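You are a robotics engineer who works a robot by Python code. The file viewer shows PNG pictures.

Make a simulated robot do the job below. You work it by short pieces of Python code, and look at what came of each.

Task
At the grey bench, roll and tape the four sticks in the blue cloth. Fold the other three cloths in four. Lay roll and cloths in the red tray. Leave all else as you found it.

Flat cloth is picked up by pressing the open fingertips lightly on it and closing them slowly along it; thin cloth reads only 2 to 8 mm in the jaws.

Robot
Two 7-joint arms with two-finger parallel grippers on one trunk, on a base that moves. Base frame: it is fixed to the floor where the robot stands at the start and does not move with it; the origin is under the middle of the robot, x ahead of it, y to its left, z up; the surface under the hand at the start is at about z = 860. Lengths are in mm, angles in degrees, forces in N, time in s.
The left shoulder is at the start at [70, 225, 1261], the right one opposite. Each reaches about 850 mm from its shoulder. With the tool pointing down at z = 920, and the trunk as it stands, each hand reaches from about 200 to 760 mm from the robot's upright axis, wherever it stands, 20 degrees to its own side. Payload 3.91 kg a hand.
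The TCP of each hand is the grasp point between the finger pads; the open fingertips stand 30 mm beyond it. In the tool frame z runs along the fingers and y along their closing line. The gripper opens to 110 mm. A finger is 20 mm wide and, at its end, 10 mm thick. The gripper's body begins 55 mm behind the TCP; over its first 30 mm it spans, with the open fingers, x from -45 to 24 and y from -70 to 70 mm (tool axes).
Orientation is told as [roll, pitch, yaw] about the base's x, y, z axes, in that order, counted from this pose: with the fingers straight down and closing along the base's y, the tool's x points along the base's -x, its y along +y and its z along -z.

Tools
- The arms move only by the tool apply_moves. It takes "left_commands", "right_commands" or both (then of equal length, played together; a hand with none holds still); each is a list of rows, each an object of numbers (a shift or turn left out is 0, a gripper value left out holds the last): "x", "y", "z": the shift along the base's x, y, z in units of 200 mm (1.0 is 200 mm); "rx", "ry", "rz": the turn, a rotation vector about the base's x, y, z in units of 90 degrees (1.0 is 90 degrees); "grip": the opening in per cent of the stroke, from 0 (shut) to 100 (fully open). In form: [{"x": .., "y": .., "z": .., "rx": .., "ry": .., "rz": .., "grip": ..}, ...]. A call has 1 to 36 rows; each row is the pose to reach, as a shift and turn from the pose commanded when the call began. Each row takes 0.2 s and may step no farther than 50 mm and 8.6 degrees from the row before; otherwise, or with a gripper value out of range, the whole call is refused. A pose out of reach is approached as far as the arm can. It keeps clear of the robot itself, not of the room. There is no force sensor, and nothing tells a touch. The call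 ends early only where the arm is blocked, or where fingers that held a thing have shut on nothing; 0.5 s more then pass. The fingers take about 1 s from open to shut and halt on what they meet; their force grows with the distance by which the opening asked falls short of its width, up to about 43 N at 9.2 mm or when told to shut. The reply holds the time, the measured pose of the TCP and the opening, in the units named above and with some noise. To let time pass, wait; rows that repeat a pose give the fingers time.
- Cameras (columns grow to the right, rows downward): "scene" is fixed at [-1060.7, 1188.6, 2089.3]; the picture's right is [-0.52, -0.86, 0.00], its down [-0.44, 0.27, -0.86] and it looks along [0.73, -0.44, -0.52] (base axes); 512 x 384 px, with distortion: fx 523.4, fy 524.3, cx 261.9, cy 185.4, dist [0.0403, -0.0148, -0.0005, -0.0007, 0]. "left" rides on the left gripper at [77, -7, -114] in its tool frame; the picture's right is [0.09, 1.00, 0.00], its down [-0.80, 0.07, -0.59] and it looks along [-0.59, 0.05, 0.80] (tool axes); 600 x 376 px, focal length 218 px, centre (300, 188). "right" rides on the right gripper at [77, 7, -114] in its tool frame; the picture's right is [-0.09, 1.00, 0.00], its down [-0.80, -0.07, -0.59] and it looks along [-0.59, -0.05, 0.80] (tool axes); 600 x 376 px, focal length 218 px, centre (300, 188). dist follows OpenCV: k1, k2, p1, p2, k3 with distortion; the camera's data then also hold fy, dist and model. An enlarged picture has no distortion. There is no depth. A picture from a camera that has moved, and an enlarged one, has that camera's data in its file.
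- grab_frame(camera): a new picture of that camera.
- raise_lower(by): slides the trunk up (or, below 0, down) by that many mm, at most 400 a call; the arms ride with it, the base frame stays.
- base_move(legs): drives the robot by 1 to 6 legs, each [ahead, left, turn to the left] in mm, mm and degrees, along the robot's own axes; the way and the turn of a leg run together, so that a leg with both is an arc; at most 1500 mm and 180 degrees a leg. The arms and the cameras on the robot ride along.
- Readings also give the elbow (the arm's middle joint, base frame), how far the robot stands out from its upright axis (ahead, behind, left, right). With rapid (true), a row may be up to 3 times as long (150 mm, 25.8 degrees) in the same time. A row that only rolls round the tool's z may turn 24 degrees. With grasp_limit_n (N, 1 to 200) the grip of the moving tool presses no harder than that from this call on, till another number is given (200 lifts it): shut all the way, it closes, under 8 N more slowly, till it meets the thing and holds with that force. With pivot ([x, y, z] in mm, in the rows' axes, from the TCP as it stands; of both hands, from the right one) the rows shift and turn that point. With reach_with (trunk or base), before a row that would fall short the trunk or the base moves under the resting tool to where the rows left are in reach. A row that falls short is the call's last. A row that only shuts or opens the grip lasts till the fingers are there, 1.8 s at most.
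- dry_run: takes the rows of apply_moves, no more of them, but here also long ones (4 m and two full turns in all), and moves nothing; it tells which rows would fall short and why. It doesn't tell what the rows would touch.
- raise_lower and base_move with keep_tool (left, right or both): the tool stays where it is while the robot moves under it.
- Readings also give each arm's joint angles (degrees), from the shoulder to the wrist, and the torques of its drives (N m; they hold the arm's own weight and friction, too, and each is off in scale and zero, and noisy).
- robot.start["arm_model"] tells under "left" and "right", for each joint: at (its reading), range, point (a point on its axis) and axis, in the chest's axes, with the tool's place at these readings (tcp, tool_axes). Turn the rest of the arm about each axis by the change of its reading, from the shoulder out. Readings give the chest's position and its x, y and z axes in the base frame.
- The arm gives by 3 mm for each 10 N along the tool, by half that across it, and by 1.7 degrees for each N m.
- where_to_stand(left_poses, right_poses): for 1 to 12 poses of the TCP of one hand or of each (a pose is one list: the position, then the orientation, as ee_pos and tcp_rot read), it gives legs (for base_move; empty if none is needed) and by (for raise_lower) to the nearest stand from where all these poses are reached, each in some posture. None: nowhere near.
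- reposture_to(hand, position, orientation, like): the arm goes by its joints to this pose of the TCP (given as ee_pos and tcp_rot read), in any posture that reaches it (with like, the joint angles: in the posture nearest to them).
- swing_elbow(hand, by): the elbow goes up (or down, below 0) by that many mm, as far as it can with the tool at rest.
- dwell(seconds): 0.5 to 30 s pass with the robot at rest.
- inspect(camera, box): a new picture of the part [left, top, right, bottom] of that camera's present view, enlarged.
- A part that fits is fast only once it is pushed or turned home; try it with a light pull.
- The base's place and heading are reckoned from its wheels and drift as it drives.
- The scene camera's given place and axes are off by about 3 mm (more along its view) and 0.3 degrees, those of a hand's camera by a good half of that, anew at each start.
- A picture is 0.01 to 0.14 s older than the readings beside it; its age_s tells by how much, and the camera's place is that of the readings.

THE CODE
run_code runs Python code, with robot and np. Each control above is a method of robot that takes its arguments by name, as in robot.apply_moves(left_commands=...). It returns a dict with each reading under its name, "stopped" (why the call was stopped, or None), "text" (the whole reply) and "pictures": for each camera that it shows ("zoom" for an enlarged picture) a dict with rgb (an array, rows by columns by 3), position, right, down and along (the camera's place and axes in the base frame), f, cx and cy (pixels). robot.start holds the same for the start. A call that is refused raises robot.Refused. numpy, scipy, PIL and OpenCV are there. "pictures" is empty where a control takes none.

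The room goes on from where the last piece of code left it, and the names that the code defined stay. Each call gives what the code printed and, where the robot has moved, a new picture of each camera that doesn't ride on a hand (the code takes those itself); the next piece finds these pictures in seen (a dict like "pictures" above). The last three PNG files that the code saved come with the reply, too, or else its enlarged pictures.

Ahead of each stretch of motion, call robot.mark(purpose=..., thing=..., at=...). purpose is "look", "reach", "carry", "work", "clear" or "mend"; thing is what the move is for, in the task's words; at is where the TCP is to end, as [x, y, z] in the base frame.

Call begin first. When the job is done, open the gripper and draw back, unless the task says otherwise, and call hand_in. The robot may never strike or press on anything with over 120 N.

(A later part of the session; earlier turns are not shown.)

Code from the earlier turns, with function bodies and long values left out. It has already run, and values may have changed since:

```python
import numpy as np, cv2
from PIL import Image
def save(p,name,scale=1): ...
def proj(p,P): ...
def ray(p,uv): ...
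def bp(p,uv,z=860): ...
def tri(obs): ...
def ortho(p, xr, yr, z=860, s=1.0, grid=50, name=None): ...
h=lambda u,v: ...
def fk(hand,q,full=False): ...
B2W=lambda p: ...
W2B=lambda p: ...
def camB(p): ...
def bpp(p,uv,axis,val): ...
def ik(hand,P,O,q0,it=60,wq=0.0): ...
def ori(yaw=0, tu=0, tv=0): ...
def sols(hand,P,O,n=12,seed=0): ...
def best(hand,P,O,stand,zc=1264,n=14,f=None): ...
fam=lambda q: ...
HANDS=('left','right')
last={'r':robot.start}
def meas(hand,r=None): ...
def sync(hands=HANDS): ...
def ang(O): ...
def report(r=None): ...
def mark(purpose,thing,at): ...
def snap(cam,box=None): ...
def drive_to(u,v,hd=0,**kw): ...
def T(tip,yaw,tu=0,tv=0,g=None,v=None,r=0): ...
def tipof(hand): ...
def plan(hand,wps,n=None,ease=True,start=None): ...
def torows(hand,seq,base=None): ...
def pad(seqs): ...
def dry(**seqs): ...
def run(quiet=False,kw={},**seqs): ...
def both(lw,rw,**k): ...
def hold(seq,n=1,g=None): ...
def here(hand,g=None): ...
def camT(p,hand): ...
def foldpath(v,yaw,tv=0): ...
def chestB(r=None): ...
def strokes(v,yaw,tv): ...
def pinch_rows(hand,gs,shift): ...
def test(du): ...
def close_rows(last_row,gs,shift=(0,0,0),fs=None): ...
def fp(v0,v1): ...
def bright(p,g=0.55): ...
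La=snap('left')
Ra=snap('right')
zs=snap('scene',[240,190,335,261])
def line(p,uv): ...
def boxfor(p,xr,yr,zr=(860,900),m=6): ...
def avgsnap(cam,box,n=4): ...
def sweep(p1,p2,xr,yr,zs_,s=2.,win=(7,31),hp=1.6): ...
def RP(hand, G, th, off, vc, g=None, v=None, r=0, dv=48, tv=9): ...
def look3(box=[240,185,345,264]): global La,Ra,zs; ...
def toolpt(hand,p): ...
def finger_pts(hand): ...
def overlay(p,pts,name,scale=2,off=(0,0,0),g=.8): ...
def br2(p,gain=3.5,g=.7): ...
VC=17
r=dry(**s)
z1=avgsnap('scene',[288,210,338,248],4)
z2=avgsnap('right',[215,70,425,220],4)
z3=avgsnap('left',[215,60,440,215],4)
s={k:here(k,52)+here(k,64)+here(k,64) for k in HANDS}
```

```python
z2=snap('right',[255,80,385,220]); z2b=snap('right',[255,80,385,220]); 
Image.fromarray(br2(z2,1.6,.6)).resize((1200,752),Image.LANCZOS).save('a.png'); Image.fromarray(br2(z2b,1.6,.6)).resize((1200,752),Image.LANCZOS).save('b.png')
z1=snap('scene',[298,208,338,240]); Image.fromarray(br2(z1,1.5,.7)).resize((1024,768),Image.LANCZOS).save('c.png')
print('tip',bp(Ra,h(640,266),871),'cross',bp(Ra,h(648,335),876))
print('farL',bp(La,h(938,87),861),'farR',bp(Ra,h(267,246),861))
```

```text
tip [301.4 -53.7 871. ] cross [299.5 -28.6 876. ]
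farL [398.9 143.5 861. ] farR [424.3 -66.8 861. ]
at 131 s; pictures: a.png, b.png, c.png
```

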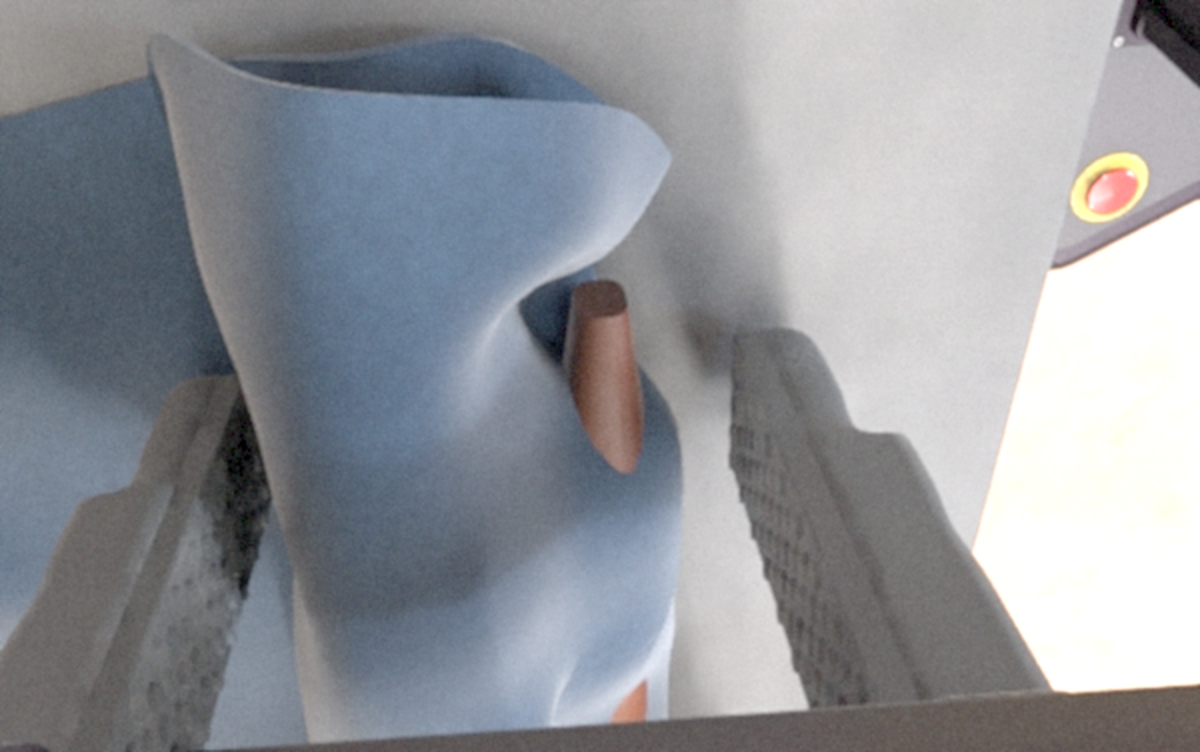

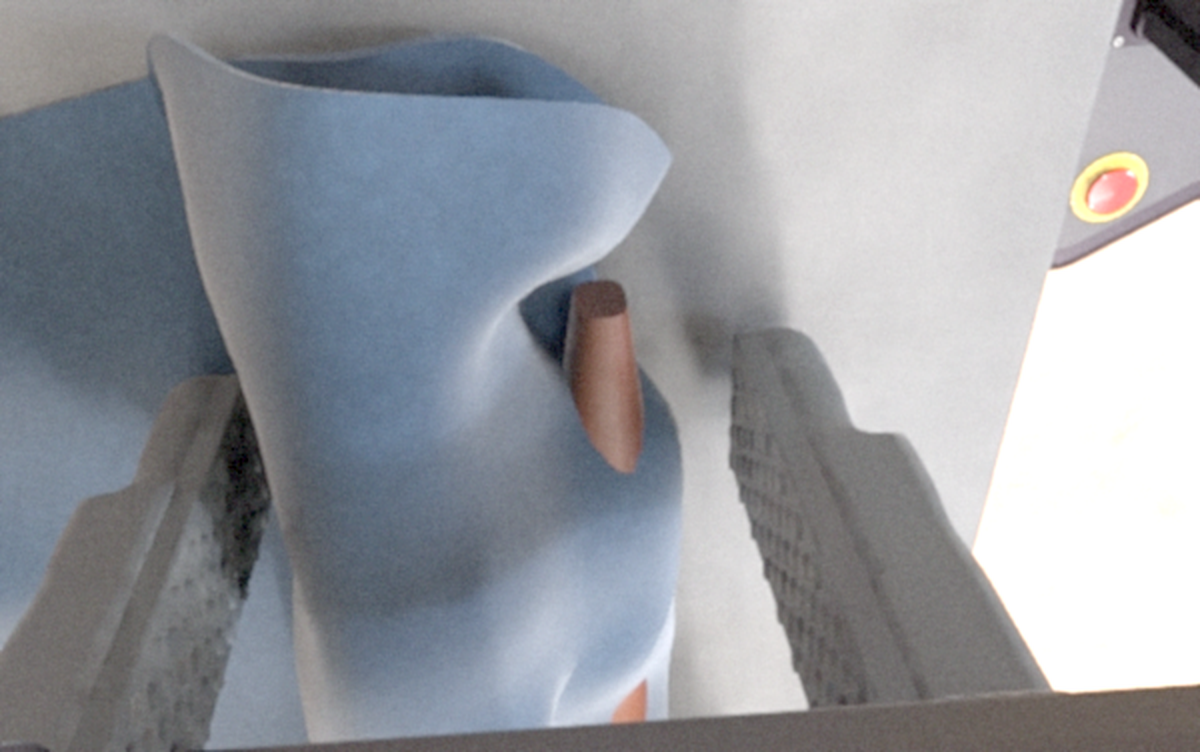

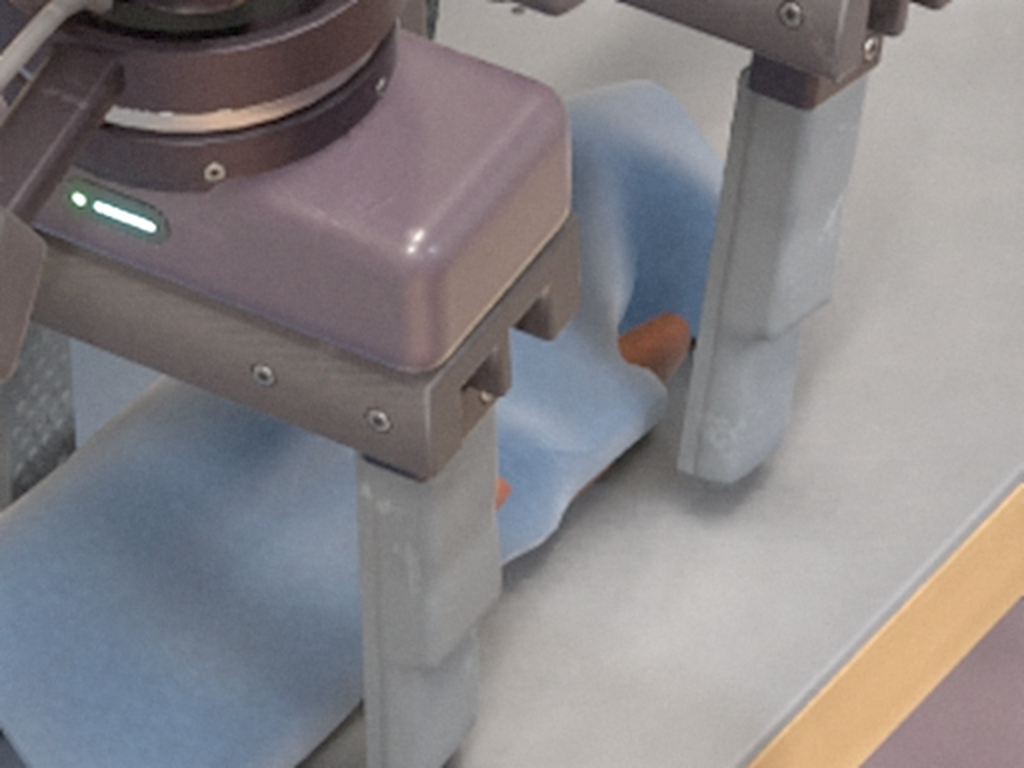

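```python
mark('look','red stick',[300,-50,950])
s=both([RP('left',(317,925),0,(0,15),VC,v=22,r=12),T([345,95,935],-90,8,12)],[RP('right',(317,925),0,(0,15),VC,v=22,r=12),T([300,-45,925],90,-25,-15)])
r=dry(**s)
if 'every row' in r['text']:
    run(**s); look3([285,203,345,248])
```

```text
7 rows: every row is in reach
t 133.5 stopped None
left [349.4  99.6 964. ] [-90.1   7.7  12. ] err [ 0.4 -1.6 -0.1] w 64.2 q [  84.   26. -106.  109.  -63.   -2.   82.]
right [288.  -53.7 950.4] [ 90.  -25.  -14.9] err [ 0.2 -1.  -0.9] w 63.4 q [  75.   71. -128.  142.  -14.  -49.   26.]
stand [-1.1 92. ] 0.2 chest z 1335.2
at 134 s; pictures: scene, a.png, b.png, c.png
```

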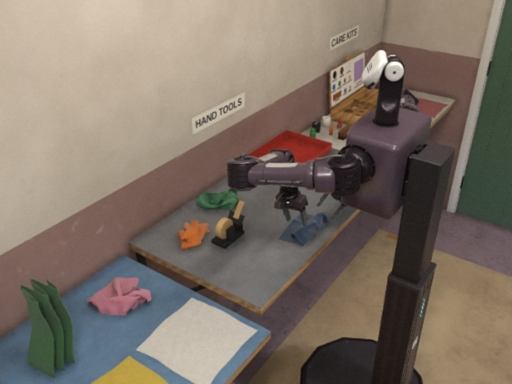

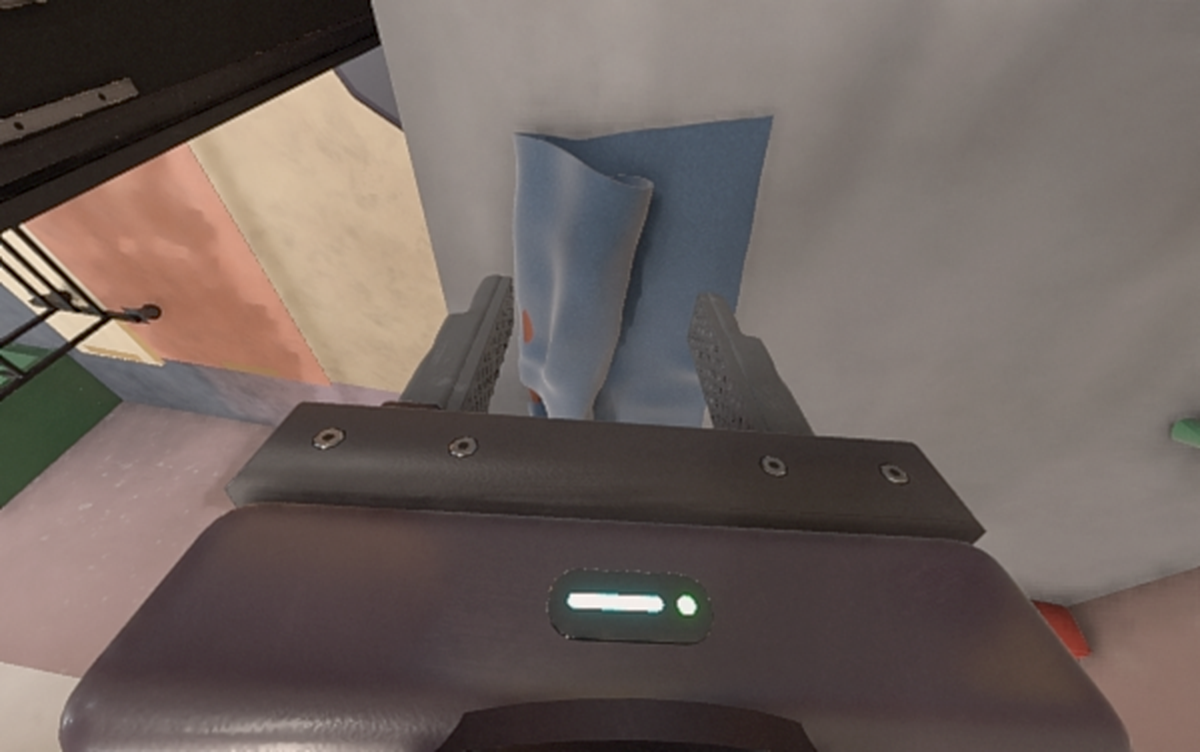

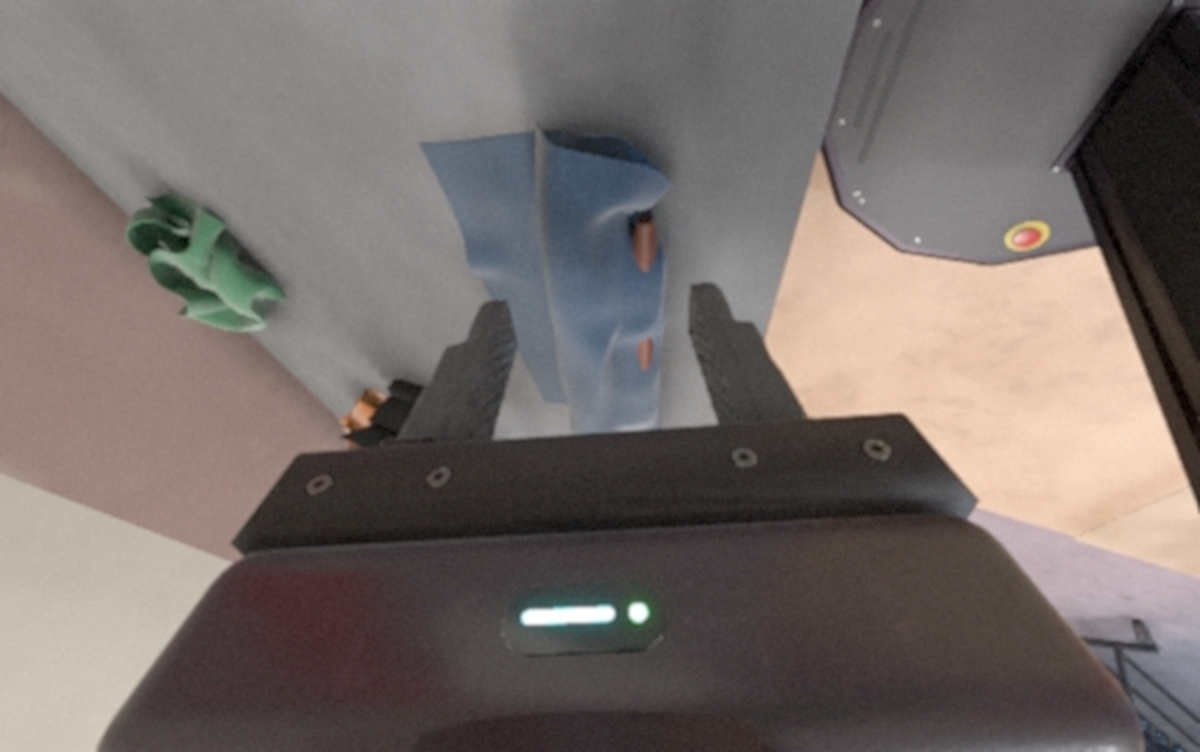

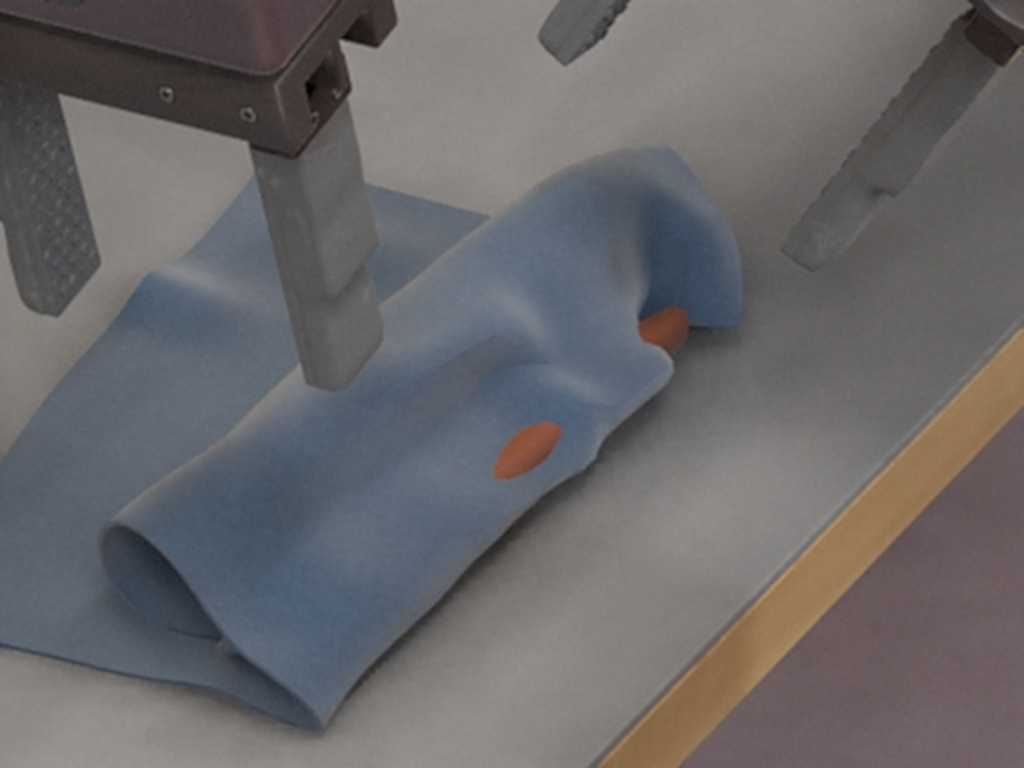

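```python
z2=avgsnap('right',[245,55,385,220],3); Image.fromarray(br2(z2,1.7,.6)).resize((1200,752),Image.LANCZOS).save('a.png')
z2b=avgsnap('right',[275,90,375,153],3); Image.fromarray(br2(z2b,2.0,.6)).resize((1200,752),Image.LANCZOS).save('b.png')
z3=avgsnap('left',[235,130,345,210],3); Image.fromarray(br2(z3,1.7,.6)).resize((1200,752),Image.LANCZOS).save('c.png')
print('patch',tri([(La,h(528,326)),(Ra,h(646,353))]), tri([(zs,h(528,450)),(Ra,h(646,353))]))
print('tip',tri([(zs,h(682,318)),(Ra,h(643,215))]))
```

```text
patch (array([298.9,  25.5, 877.5]), [array([-0.2, -0.1]), array([-0.2, -0.1])]) (array([298.1,  22.1, 880.8]), [array([0.8, 1. ]), array([-0.6,  0.1])])
tip (array([301.1, -55.5, 872.7]), [array([-0.8, -0.2]), array([ 0.3, -0.1])])
at 134 s; pictures: a.png, b.png, c.png
```

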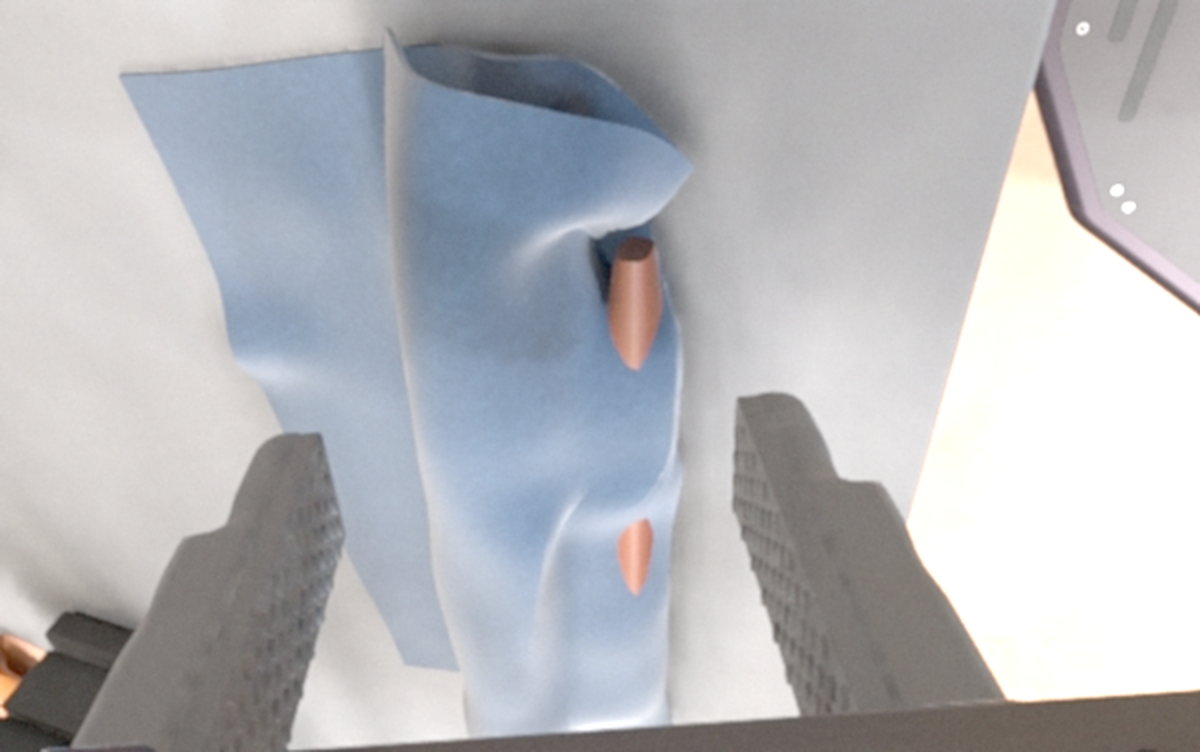

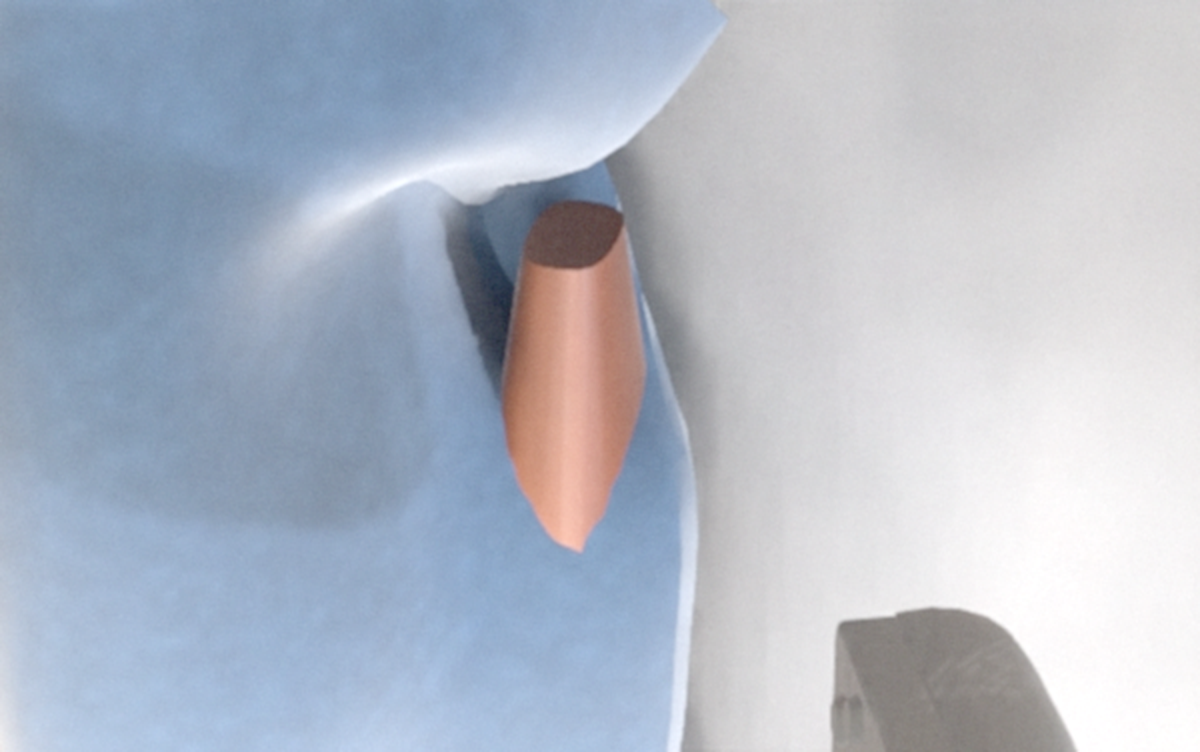

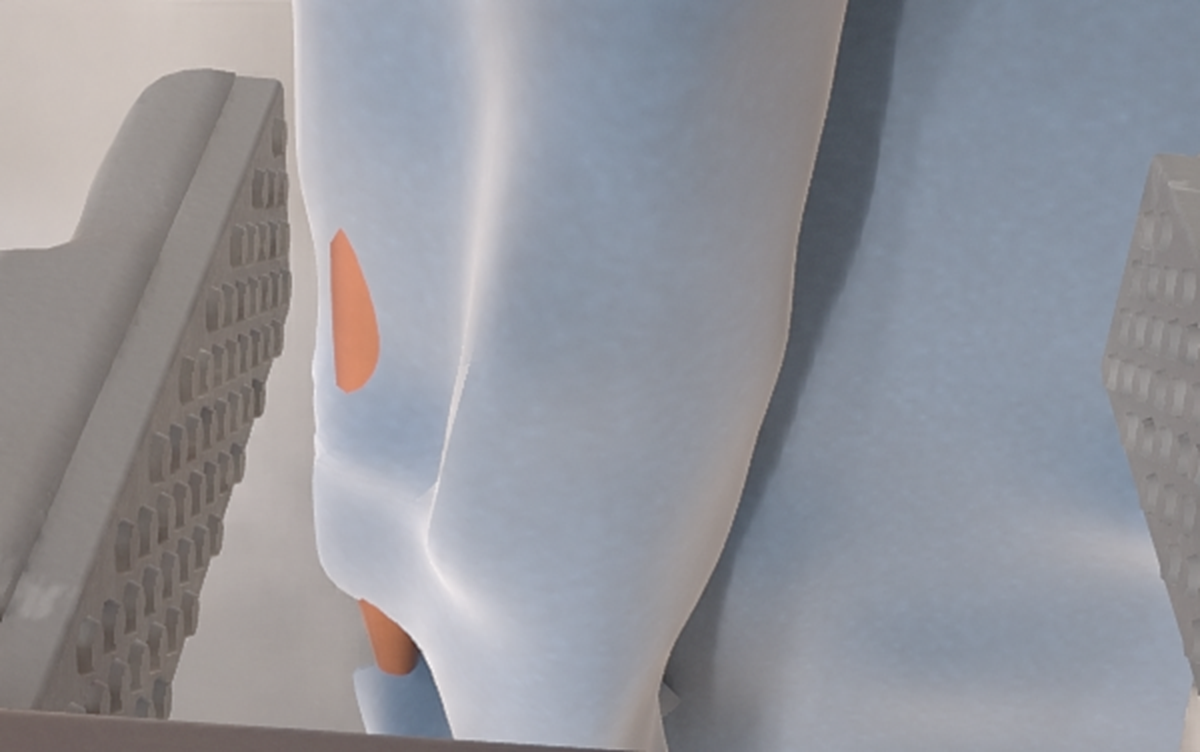

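```python
mark('mend','blue cloth',[298,-90,890])
s=both([T([299,117,910],-90,0,0,g=0,r=15),T([299,117,860.6],-90,v=15)],[T([299,-74,912],90,0,0,g=0,r=15),T([299,-74,860.8],90,v=15)])
s2=dict(left=plan('left',[T([299,121,860.6],-90,v=1)],start=s['left'][-1],ease=False),right=plan('right',[T([295,-90,860.8],90,v=4.2)],start=s['right'][-1],ease=False))
for k in HANDS: s[k]+=s2[k]
r=dry(**s)
if 'every row' in r['text']:
    run(**s); look3([285,203,345,248])
```

```text
13 rows: every row is in reach
t 136.5 stopped None
left [299.4 117.7 892.9] [-89.9  -0.6   0.4] err [ 0.4 -3.3  2.3] w 1.6 q [  79.   16. -116.  110.  -65.  -21.   93.]
right [296.5 -88.9 891.9] [90.  -0.3 -0.3] err [1.5 1.1 1.1] w 1.6 q [  78.   49. -118.  123.  -62.  -26.   69.]
stand [-1. 92.] 0.2 chest z 1334.3
at 137 s; pictures: scene, a.png, b.png, c.png
```

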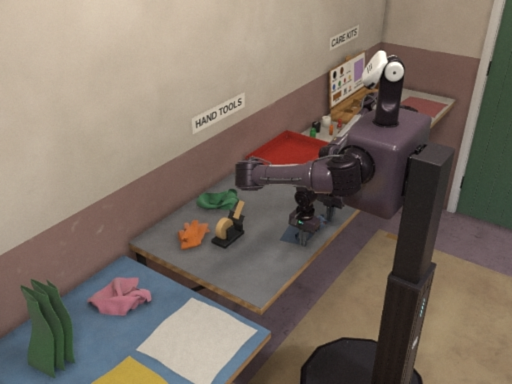

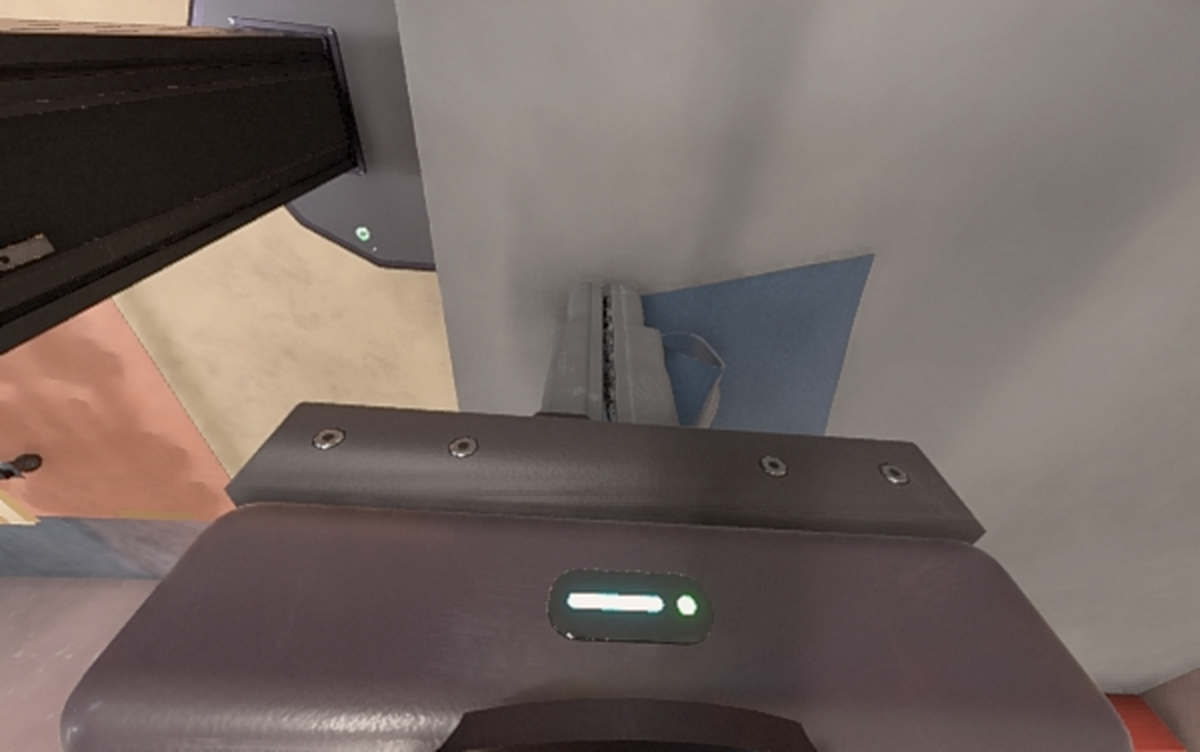

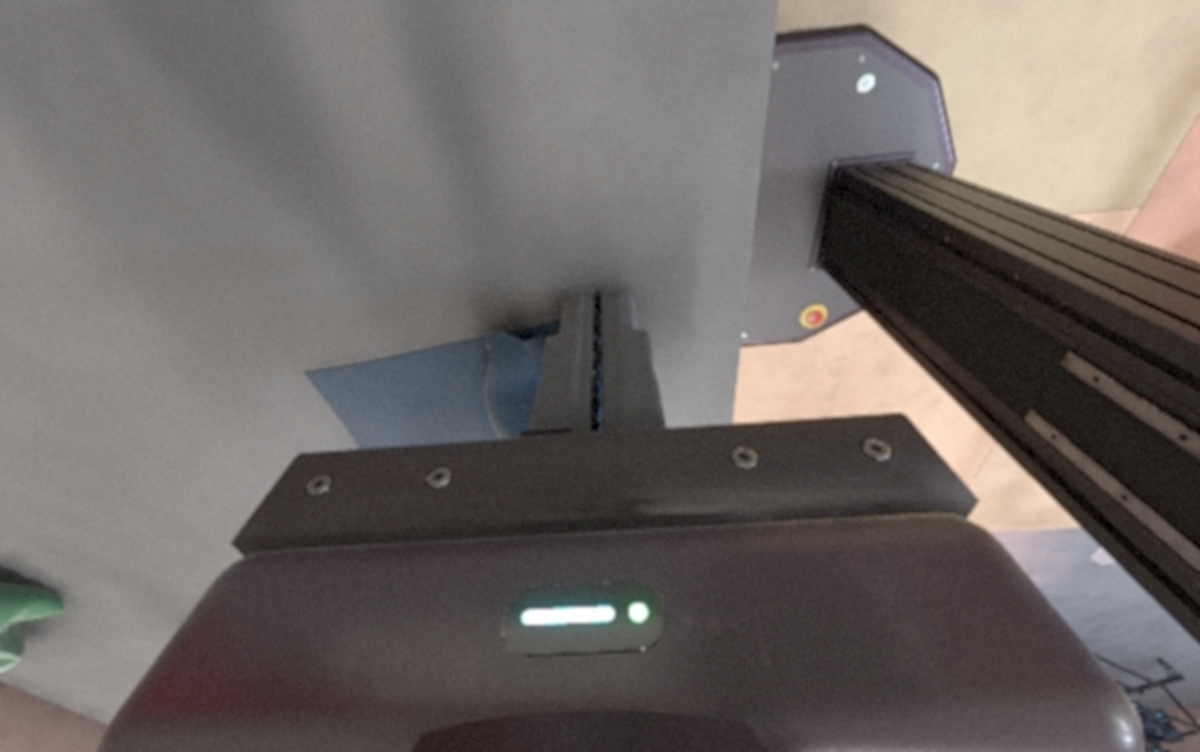

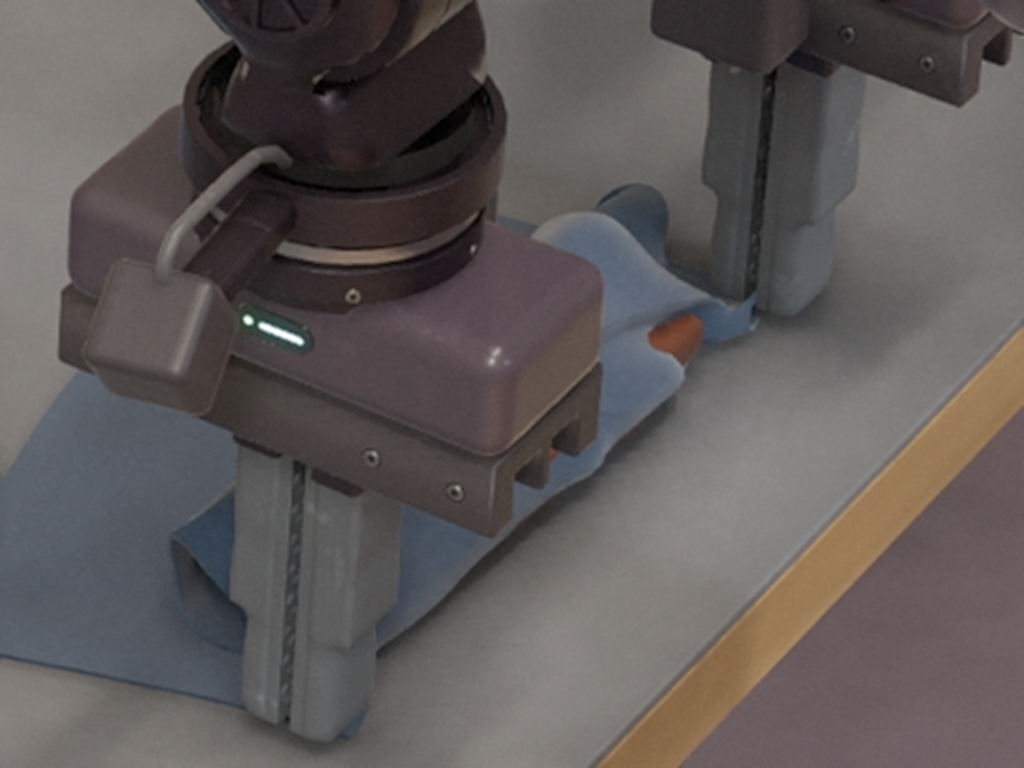

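```python
mark('mend','red stick',[285,-42,896])
s=both([T([299,121,915],-90,v=25,r=15),T([385,80,915],-90,r=15),T([385,80,859.3],-90,v=15)],[T([293,-88,905],90,v=20,r=10,g=20),T([284.5,-72,900],90,g=20,r=8),T([284.5,-72,866.3],90,v=12)])
r=dry(**s)
if 'every row' in r['text']:
    run(**s); look3([285,203,345,248])
```

```text
9 rows: every row is in reach
!! time: 138.7
left_ee_pos: [321.7, 229.1, 912.2]
left_tcp_rot: [0.0, 0.1, -66.1]
left_grip_width: 1.6
left_joint angles: [83.0, 8.5, -112.4, 93.1, -66.7, -8.3, 84.0]
left_joint torques: [13.1, -0.04, 10.36, 1.1, 0.0, -0.08, 0.06]
left_elbow: [192.0, 464.0, 1287.0]
right_ee_pos: [288.8, 48.8, 903.3]
right_tcp_rot: [-0.1, -0.2, 114.0]
right_grip_width: 19.6
right_joint angles: [78.3, 45.9, -117.1, 125.4, -64.4, -26.9, 75.6]
right_joint torques: [10.72, 0.74, 4.98, 3.07, -0.04, 0.0, 0.06]
right_elbow: [397.0, -189.0, 1278.0]
left joints allow a turn about the tool's z of: [280.0, -90.0]
right joints allow a turn about the tool's z of: [100.0, -250.0]
trunk travel left (down, up): [-827.0, 113.0]

t 138.7 stopped stopped in row 9 (left hand): the arm was blocked; the commanded pose is now the measured one
left [387.1  78.1 912.2] [-90.2  -0.   -0.1] err [ 2.1 -1.9 22.9] w 1.6 q [  83.    8. -112.   93.  -67.   -8.   84.]
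right [283.6 -73.1 903.3] [89.9 -0.1 -0.2] err [-0.9 -1.1  7. ] w 19.6 q [  78.   46. -117.  125.  -64.  -27.   76.]
stand [-0.9 91.9] 0.2 chest z 1334.7
Traceback (most recent call last):
  File "code57", line 6, in <module>
    run(**s); look3([285,203,345,248])
    ~~~^^^^^
  File "code9", line 48, in run
    print('!!',r['text'][:700]); report(); sync(tuple(seqs)); raise RuntimeError('stopped')
                                                              ^^^^^^^^^^^^^^^^^^^^^^^^^^^^^
RuntimeError: stopped
at 139 s; pictures: scene
```

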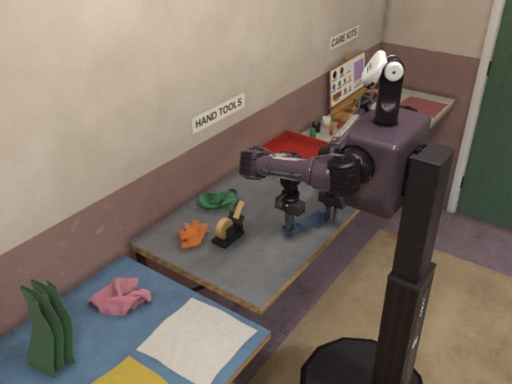

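```python
print(last['r']['text'][700:])
look3([270,198,345,254])
print('farL',bp(La,h(0,0),861))
```

```text
robot x, y, heading: [-38.3, 83.5, 24.3]
stands out: [450.0, 260.0, 310.0, 510.0]
chest position: [-33.3, 79.1, 1334.7]
chest axes: [[0.9117, 0.4108, -0.0021], [-0.4108, 0.9117, 0.0053], [0.0041, -0.0039, 1.0]]
stopped in row 9 (left hand): the arm was blocked; the commanded pose is now the measured one
farL [206.2 153.5 861. ]
at 139 s; pictures: a.png, b.png, c.png
```

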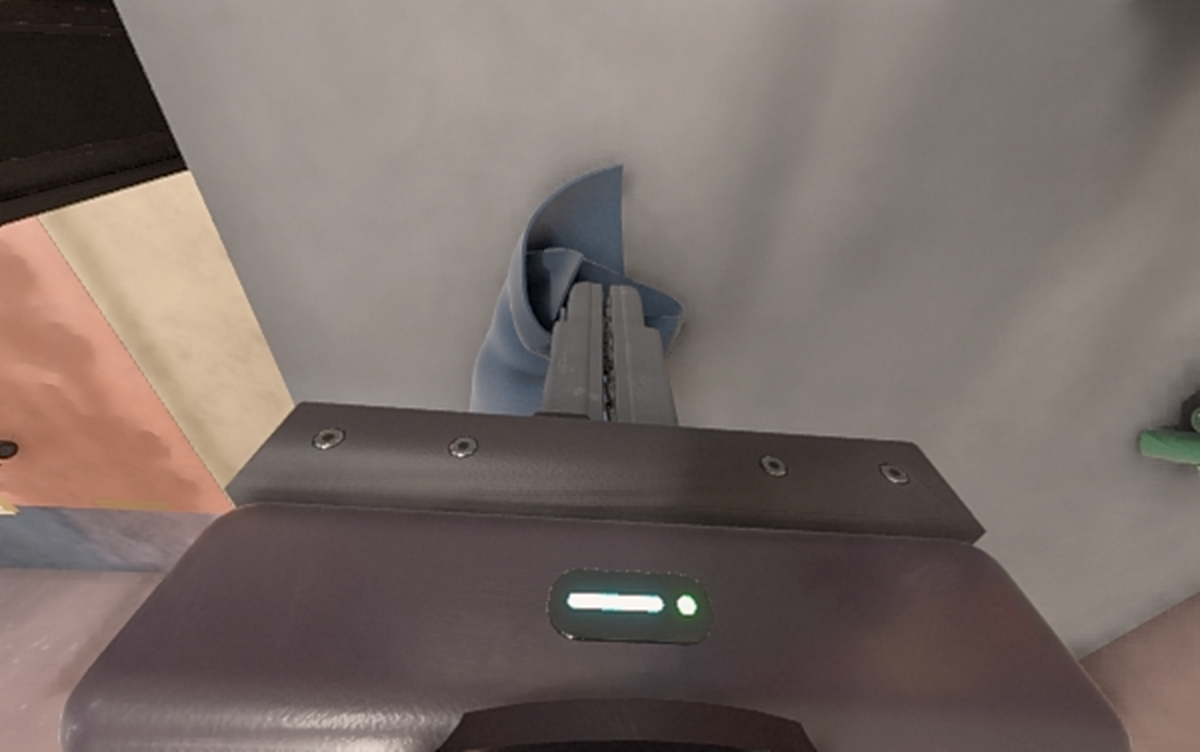

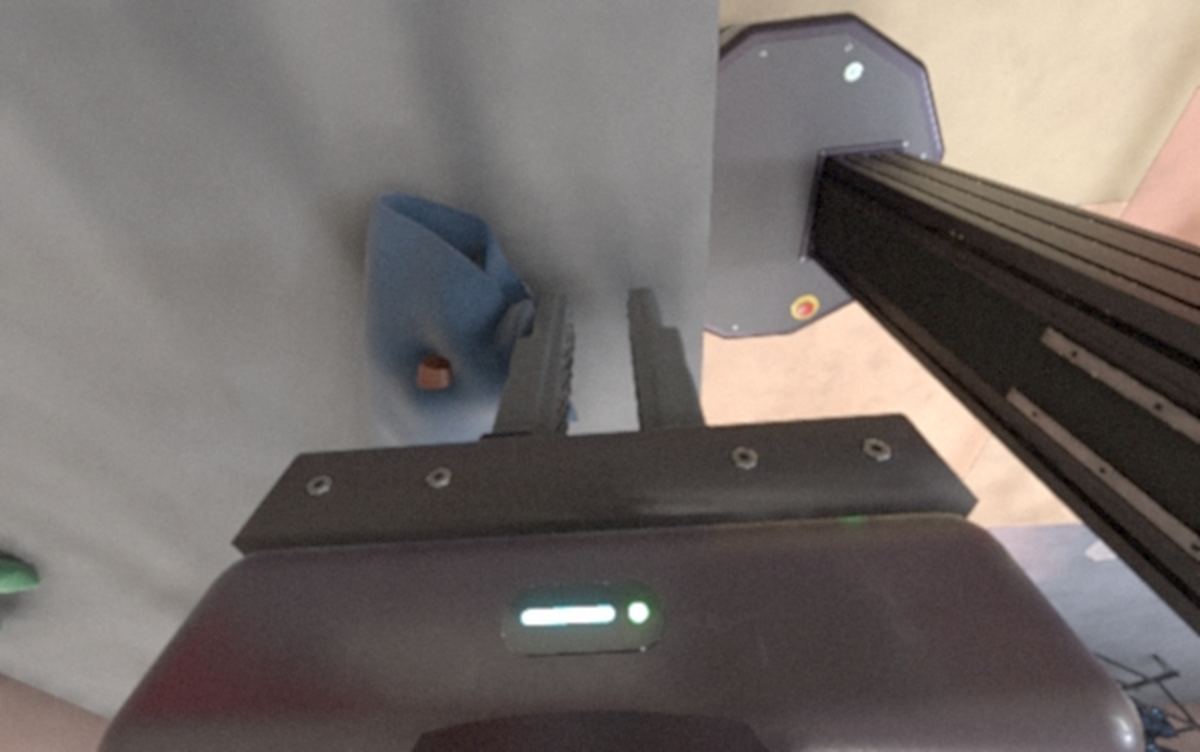

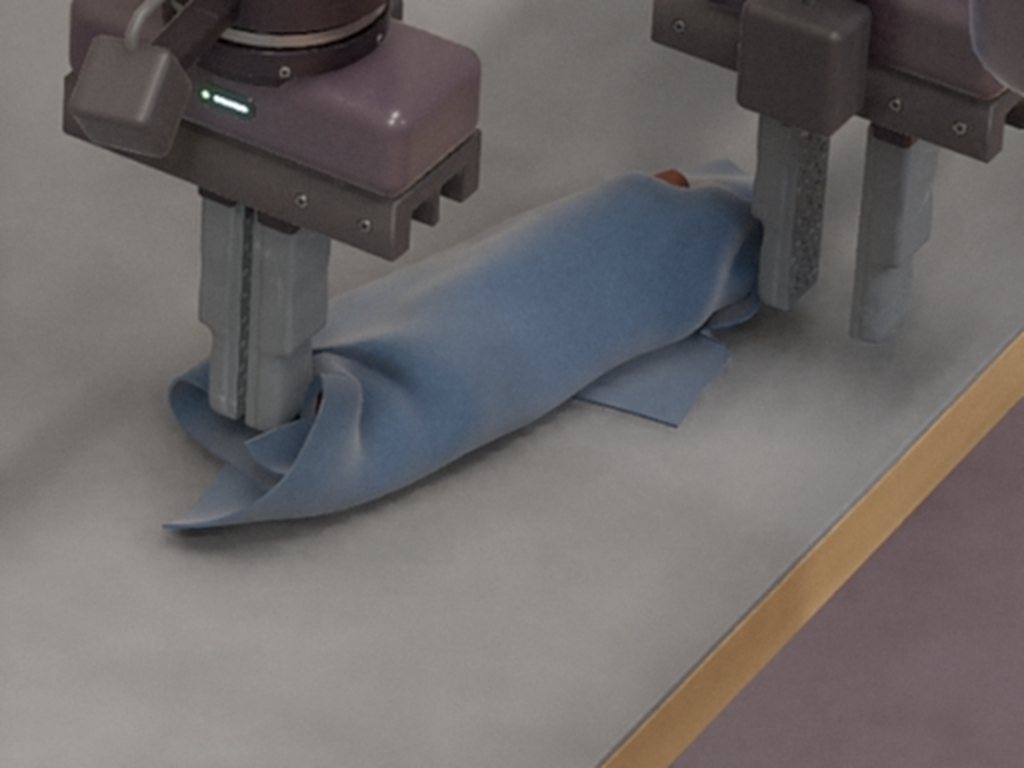

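```python
mark('mend','roll',[387,90,960])
s=dict(left=here('left',28)+here('left',28),right=here('right')*2)
run(**s,quiet=True)
s=both([T([388,84,905],-90,v=10)],[T([280,-80,905],90,v=14)]); run(**s); look3([270,198,345,254])
```

```text
t 141.3 stopped None
left [389.2  84.7 935.4] [-90.1  -0.   -0.1] err [1.2 0.7 0.4] w 27.6 q [  85.   10. -110.   96.  -69.   -7.   85.]
right [280.4 -79.5 934.7] [90.  -0.1 -0.2] err [ 0.4  0.5 -0.3] w 19.6 q [  82.   49. -115.  131.  -69.  -24.   78.]
stand [-1.1 92. ] 0.2 chest z 1334.9
at 142 s; pictures: scene, a.png, b.png, c.png
```

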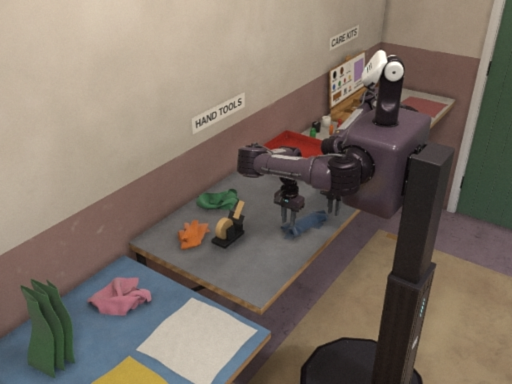

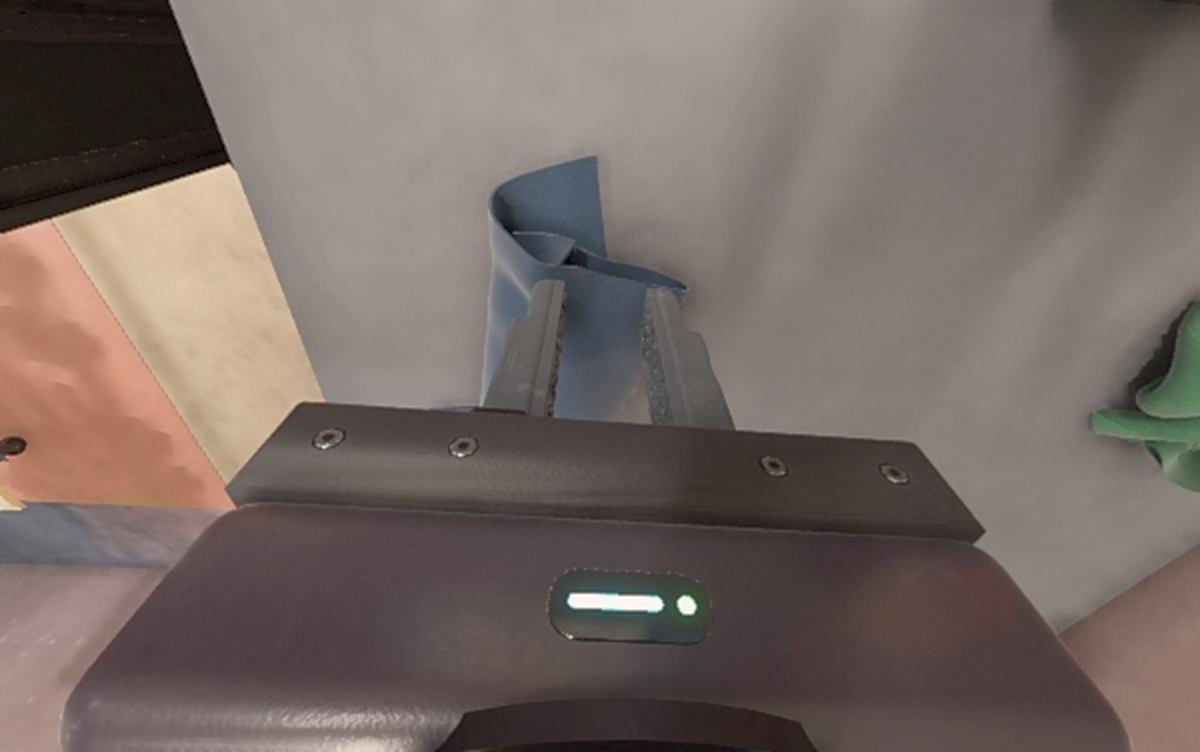

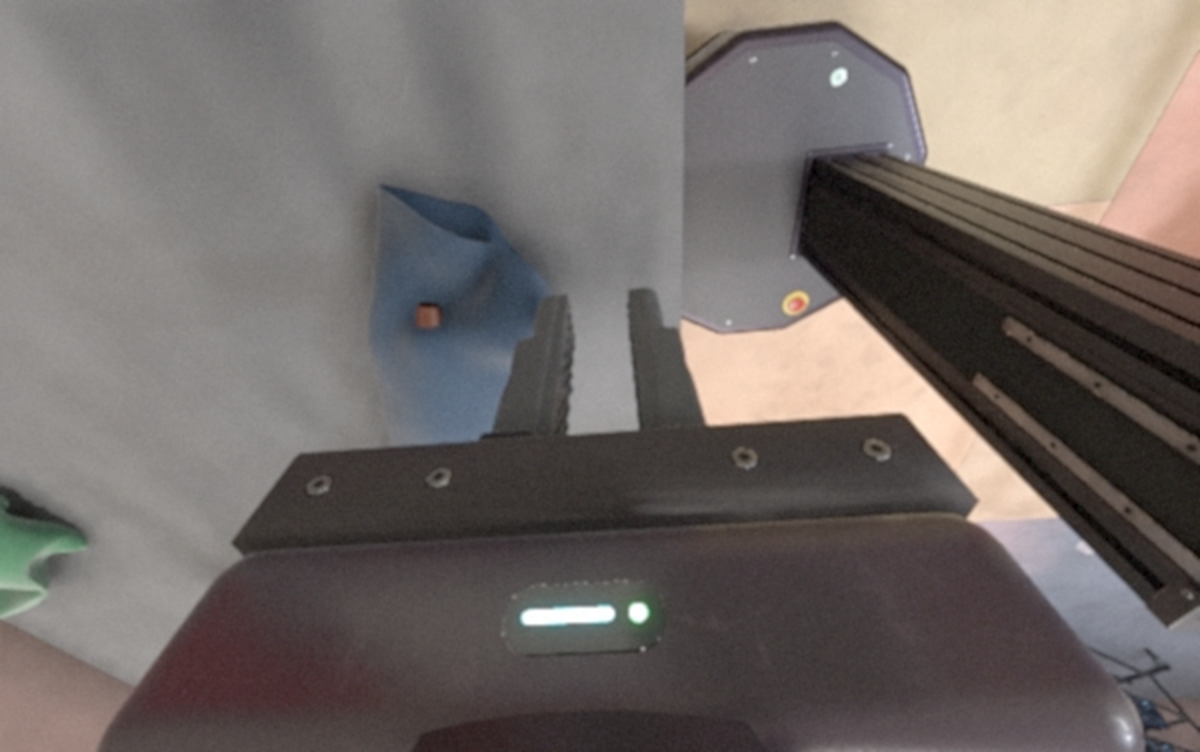

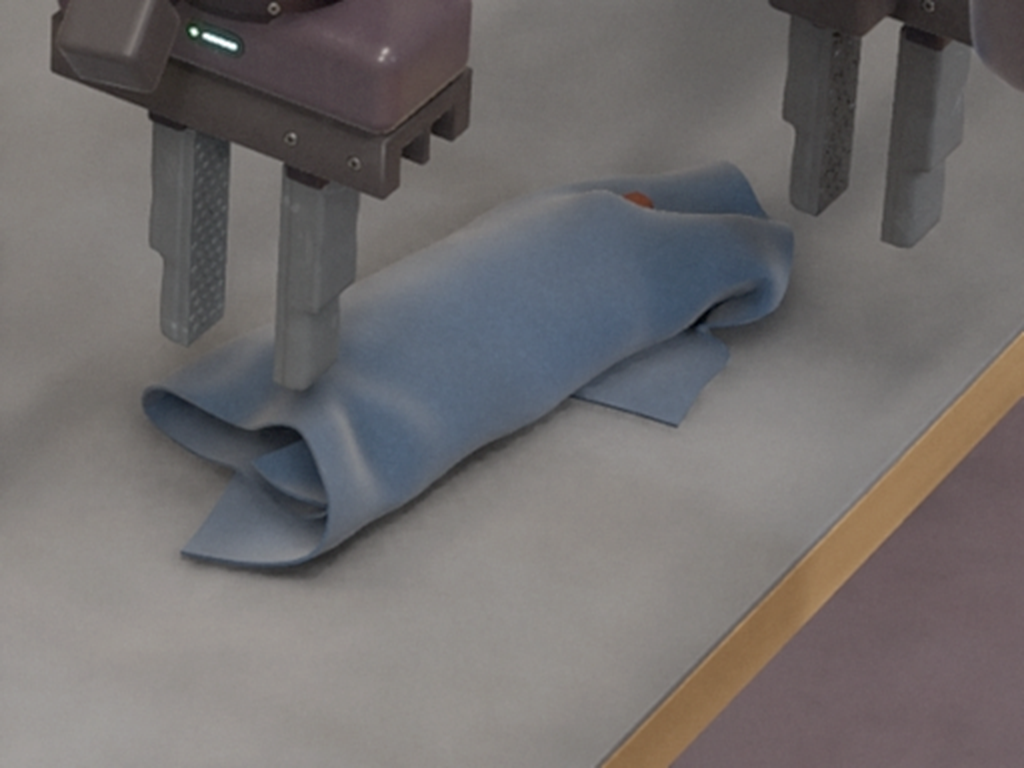

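```python
mark('look','roll',[345,10,1000])
s=both([T([385,100,965],-90,0,5,g=50)],[T([335,-75,965],90,0,-5,g=50)])
r=dry(**s)
if 'every row' in r['text']:
    run(**s); La=snap('left'); Ra=snap('right')
    xr,yr=(270,440),(-100,150)
    pl=snap('left',boxfor(La,xr,yr)); pr=snap('right',boxfor(Ra,xr,yr))
    for p,n in ((pl,'a.png'),(pr,'b.png')):
        q=dict(p); q['rgb']=br2(p,1.6,.65); ortho(q,(260,450),(-110,160),z=875,s=4,grid=20,name=n)
```

```text
3 rows: every row is in reach
t 143.4 stopped None
left [385.7 103.6 995.5] [-90.   -0.3   4.9] err [0.7 1.  0.6] w 49.6 q [  91.   21. -106.  108.  -70.   -4.   86.]
right [335.2 -77.  994.7] [89.9 -0.1 -4.9] err [ 0.2  0.6 -0.2] w 49.6 q [  91.   54. -109.  129.  -71.  -10.   74.]
stand [-1.1 92. ] 0.2 chest z 1335.4
at 143 s; pictures: scene, a.png, b.png
```

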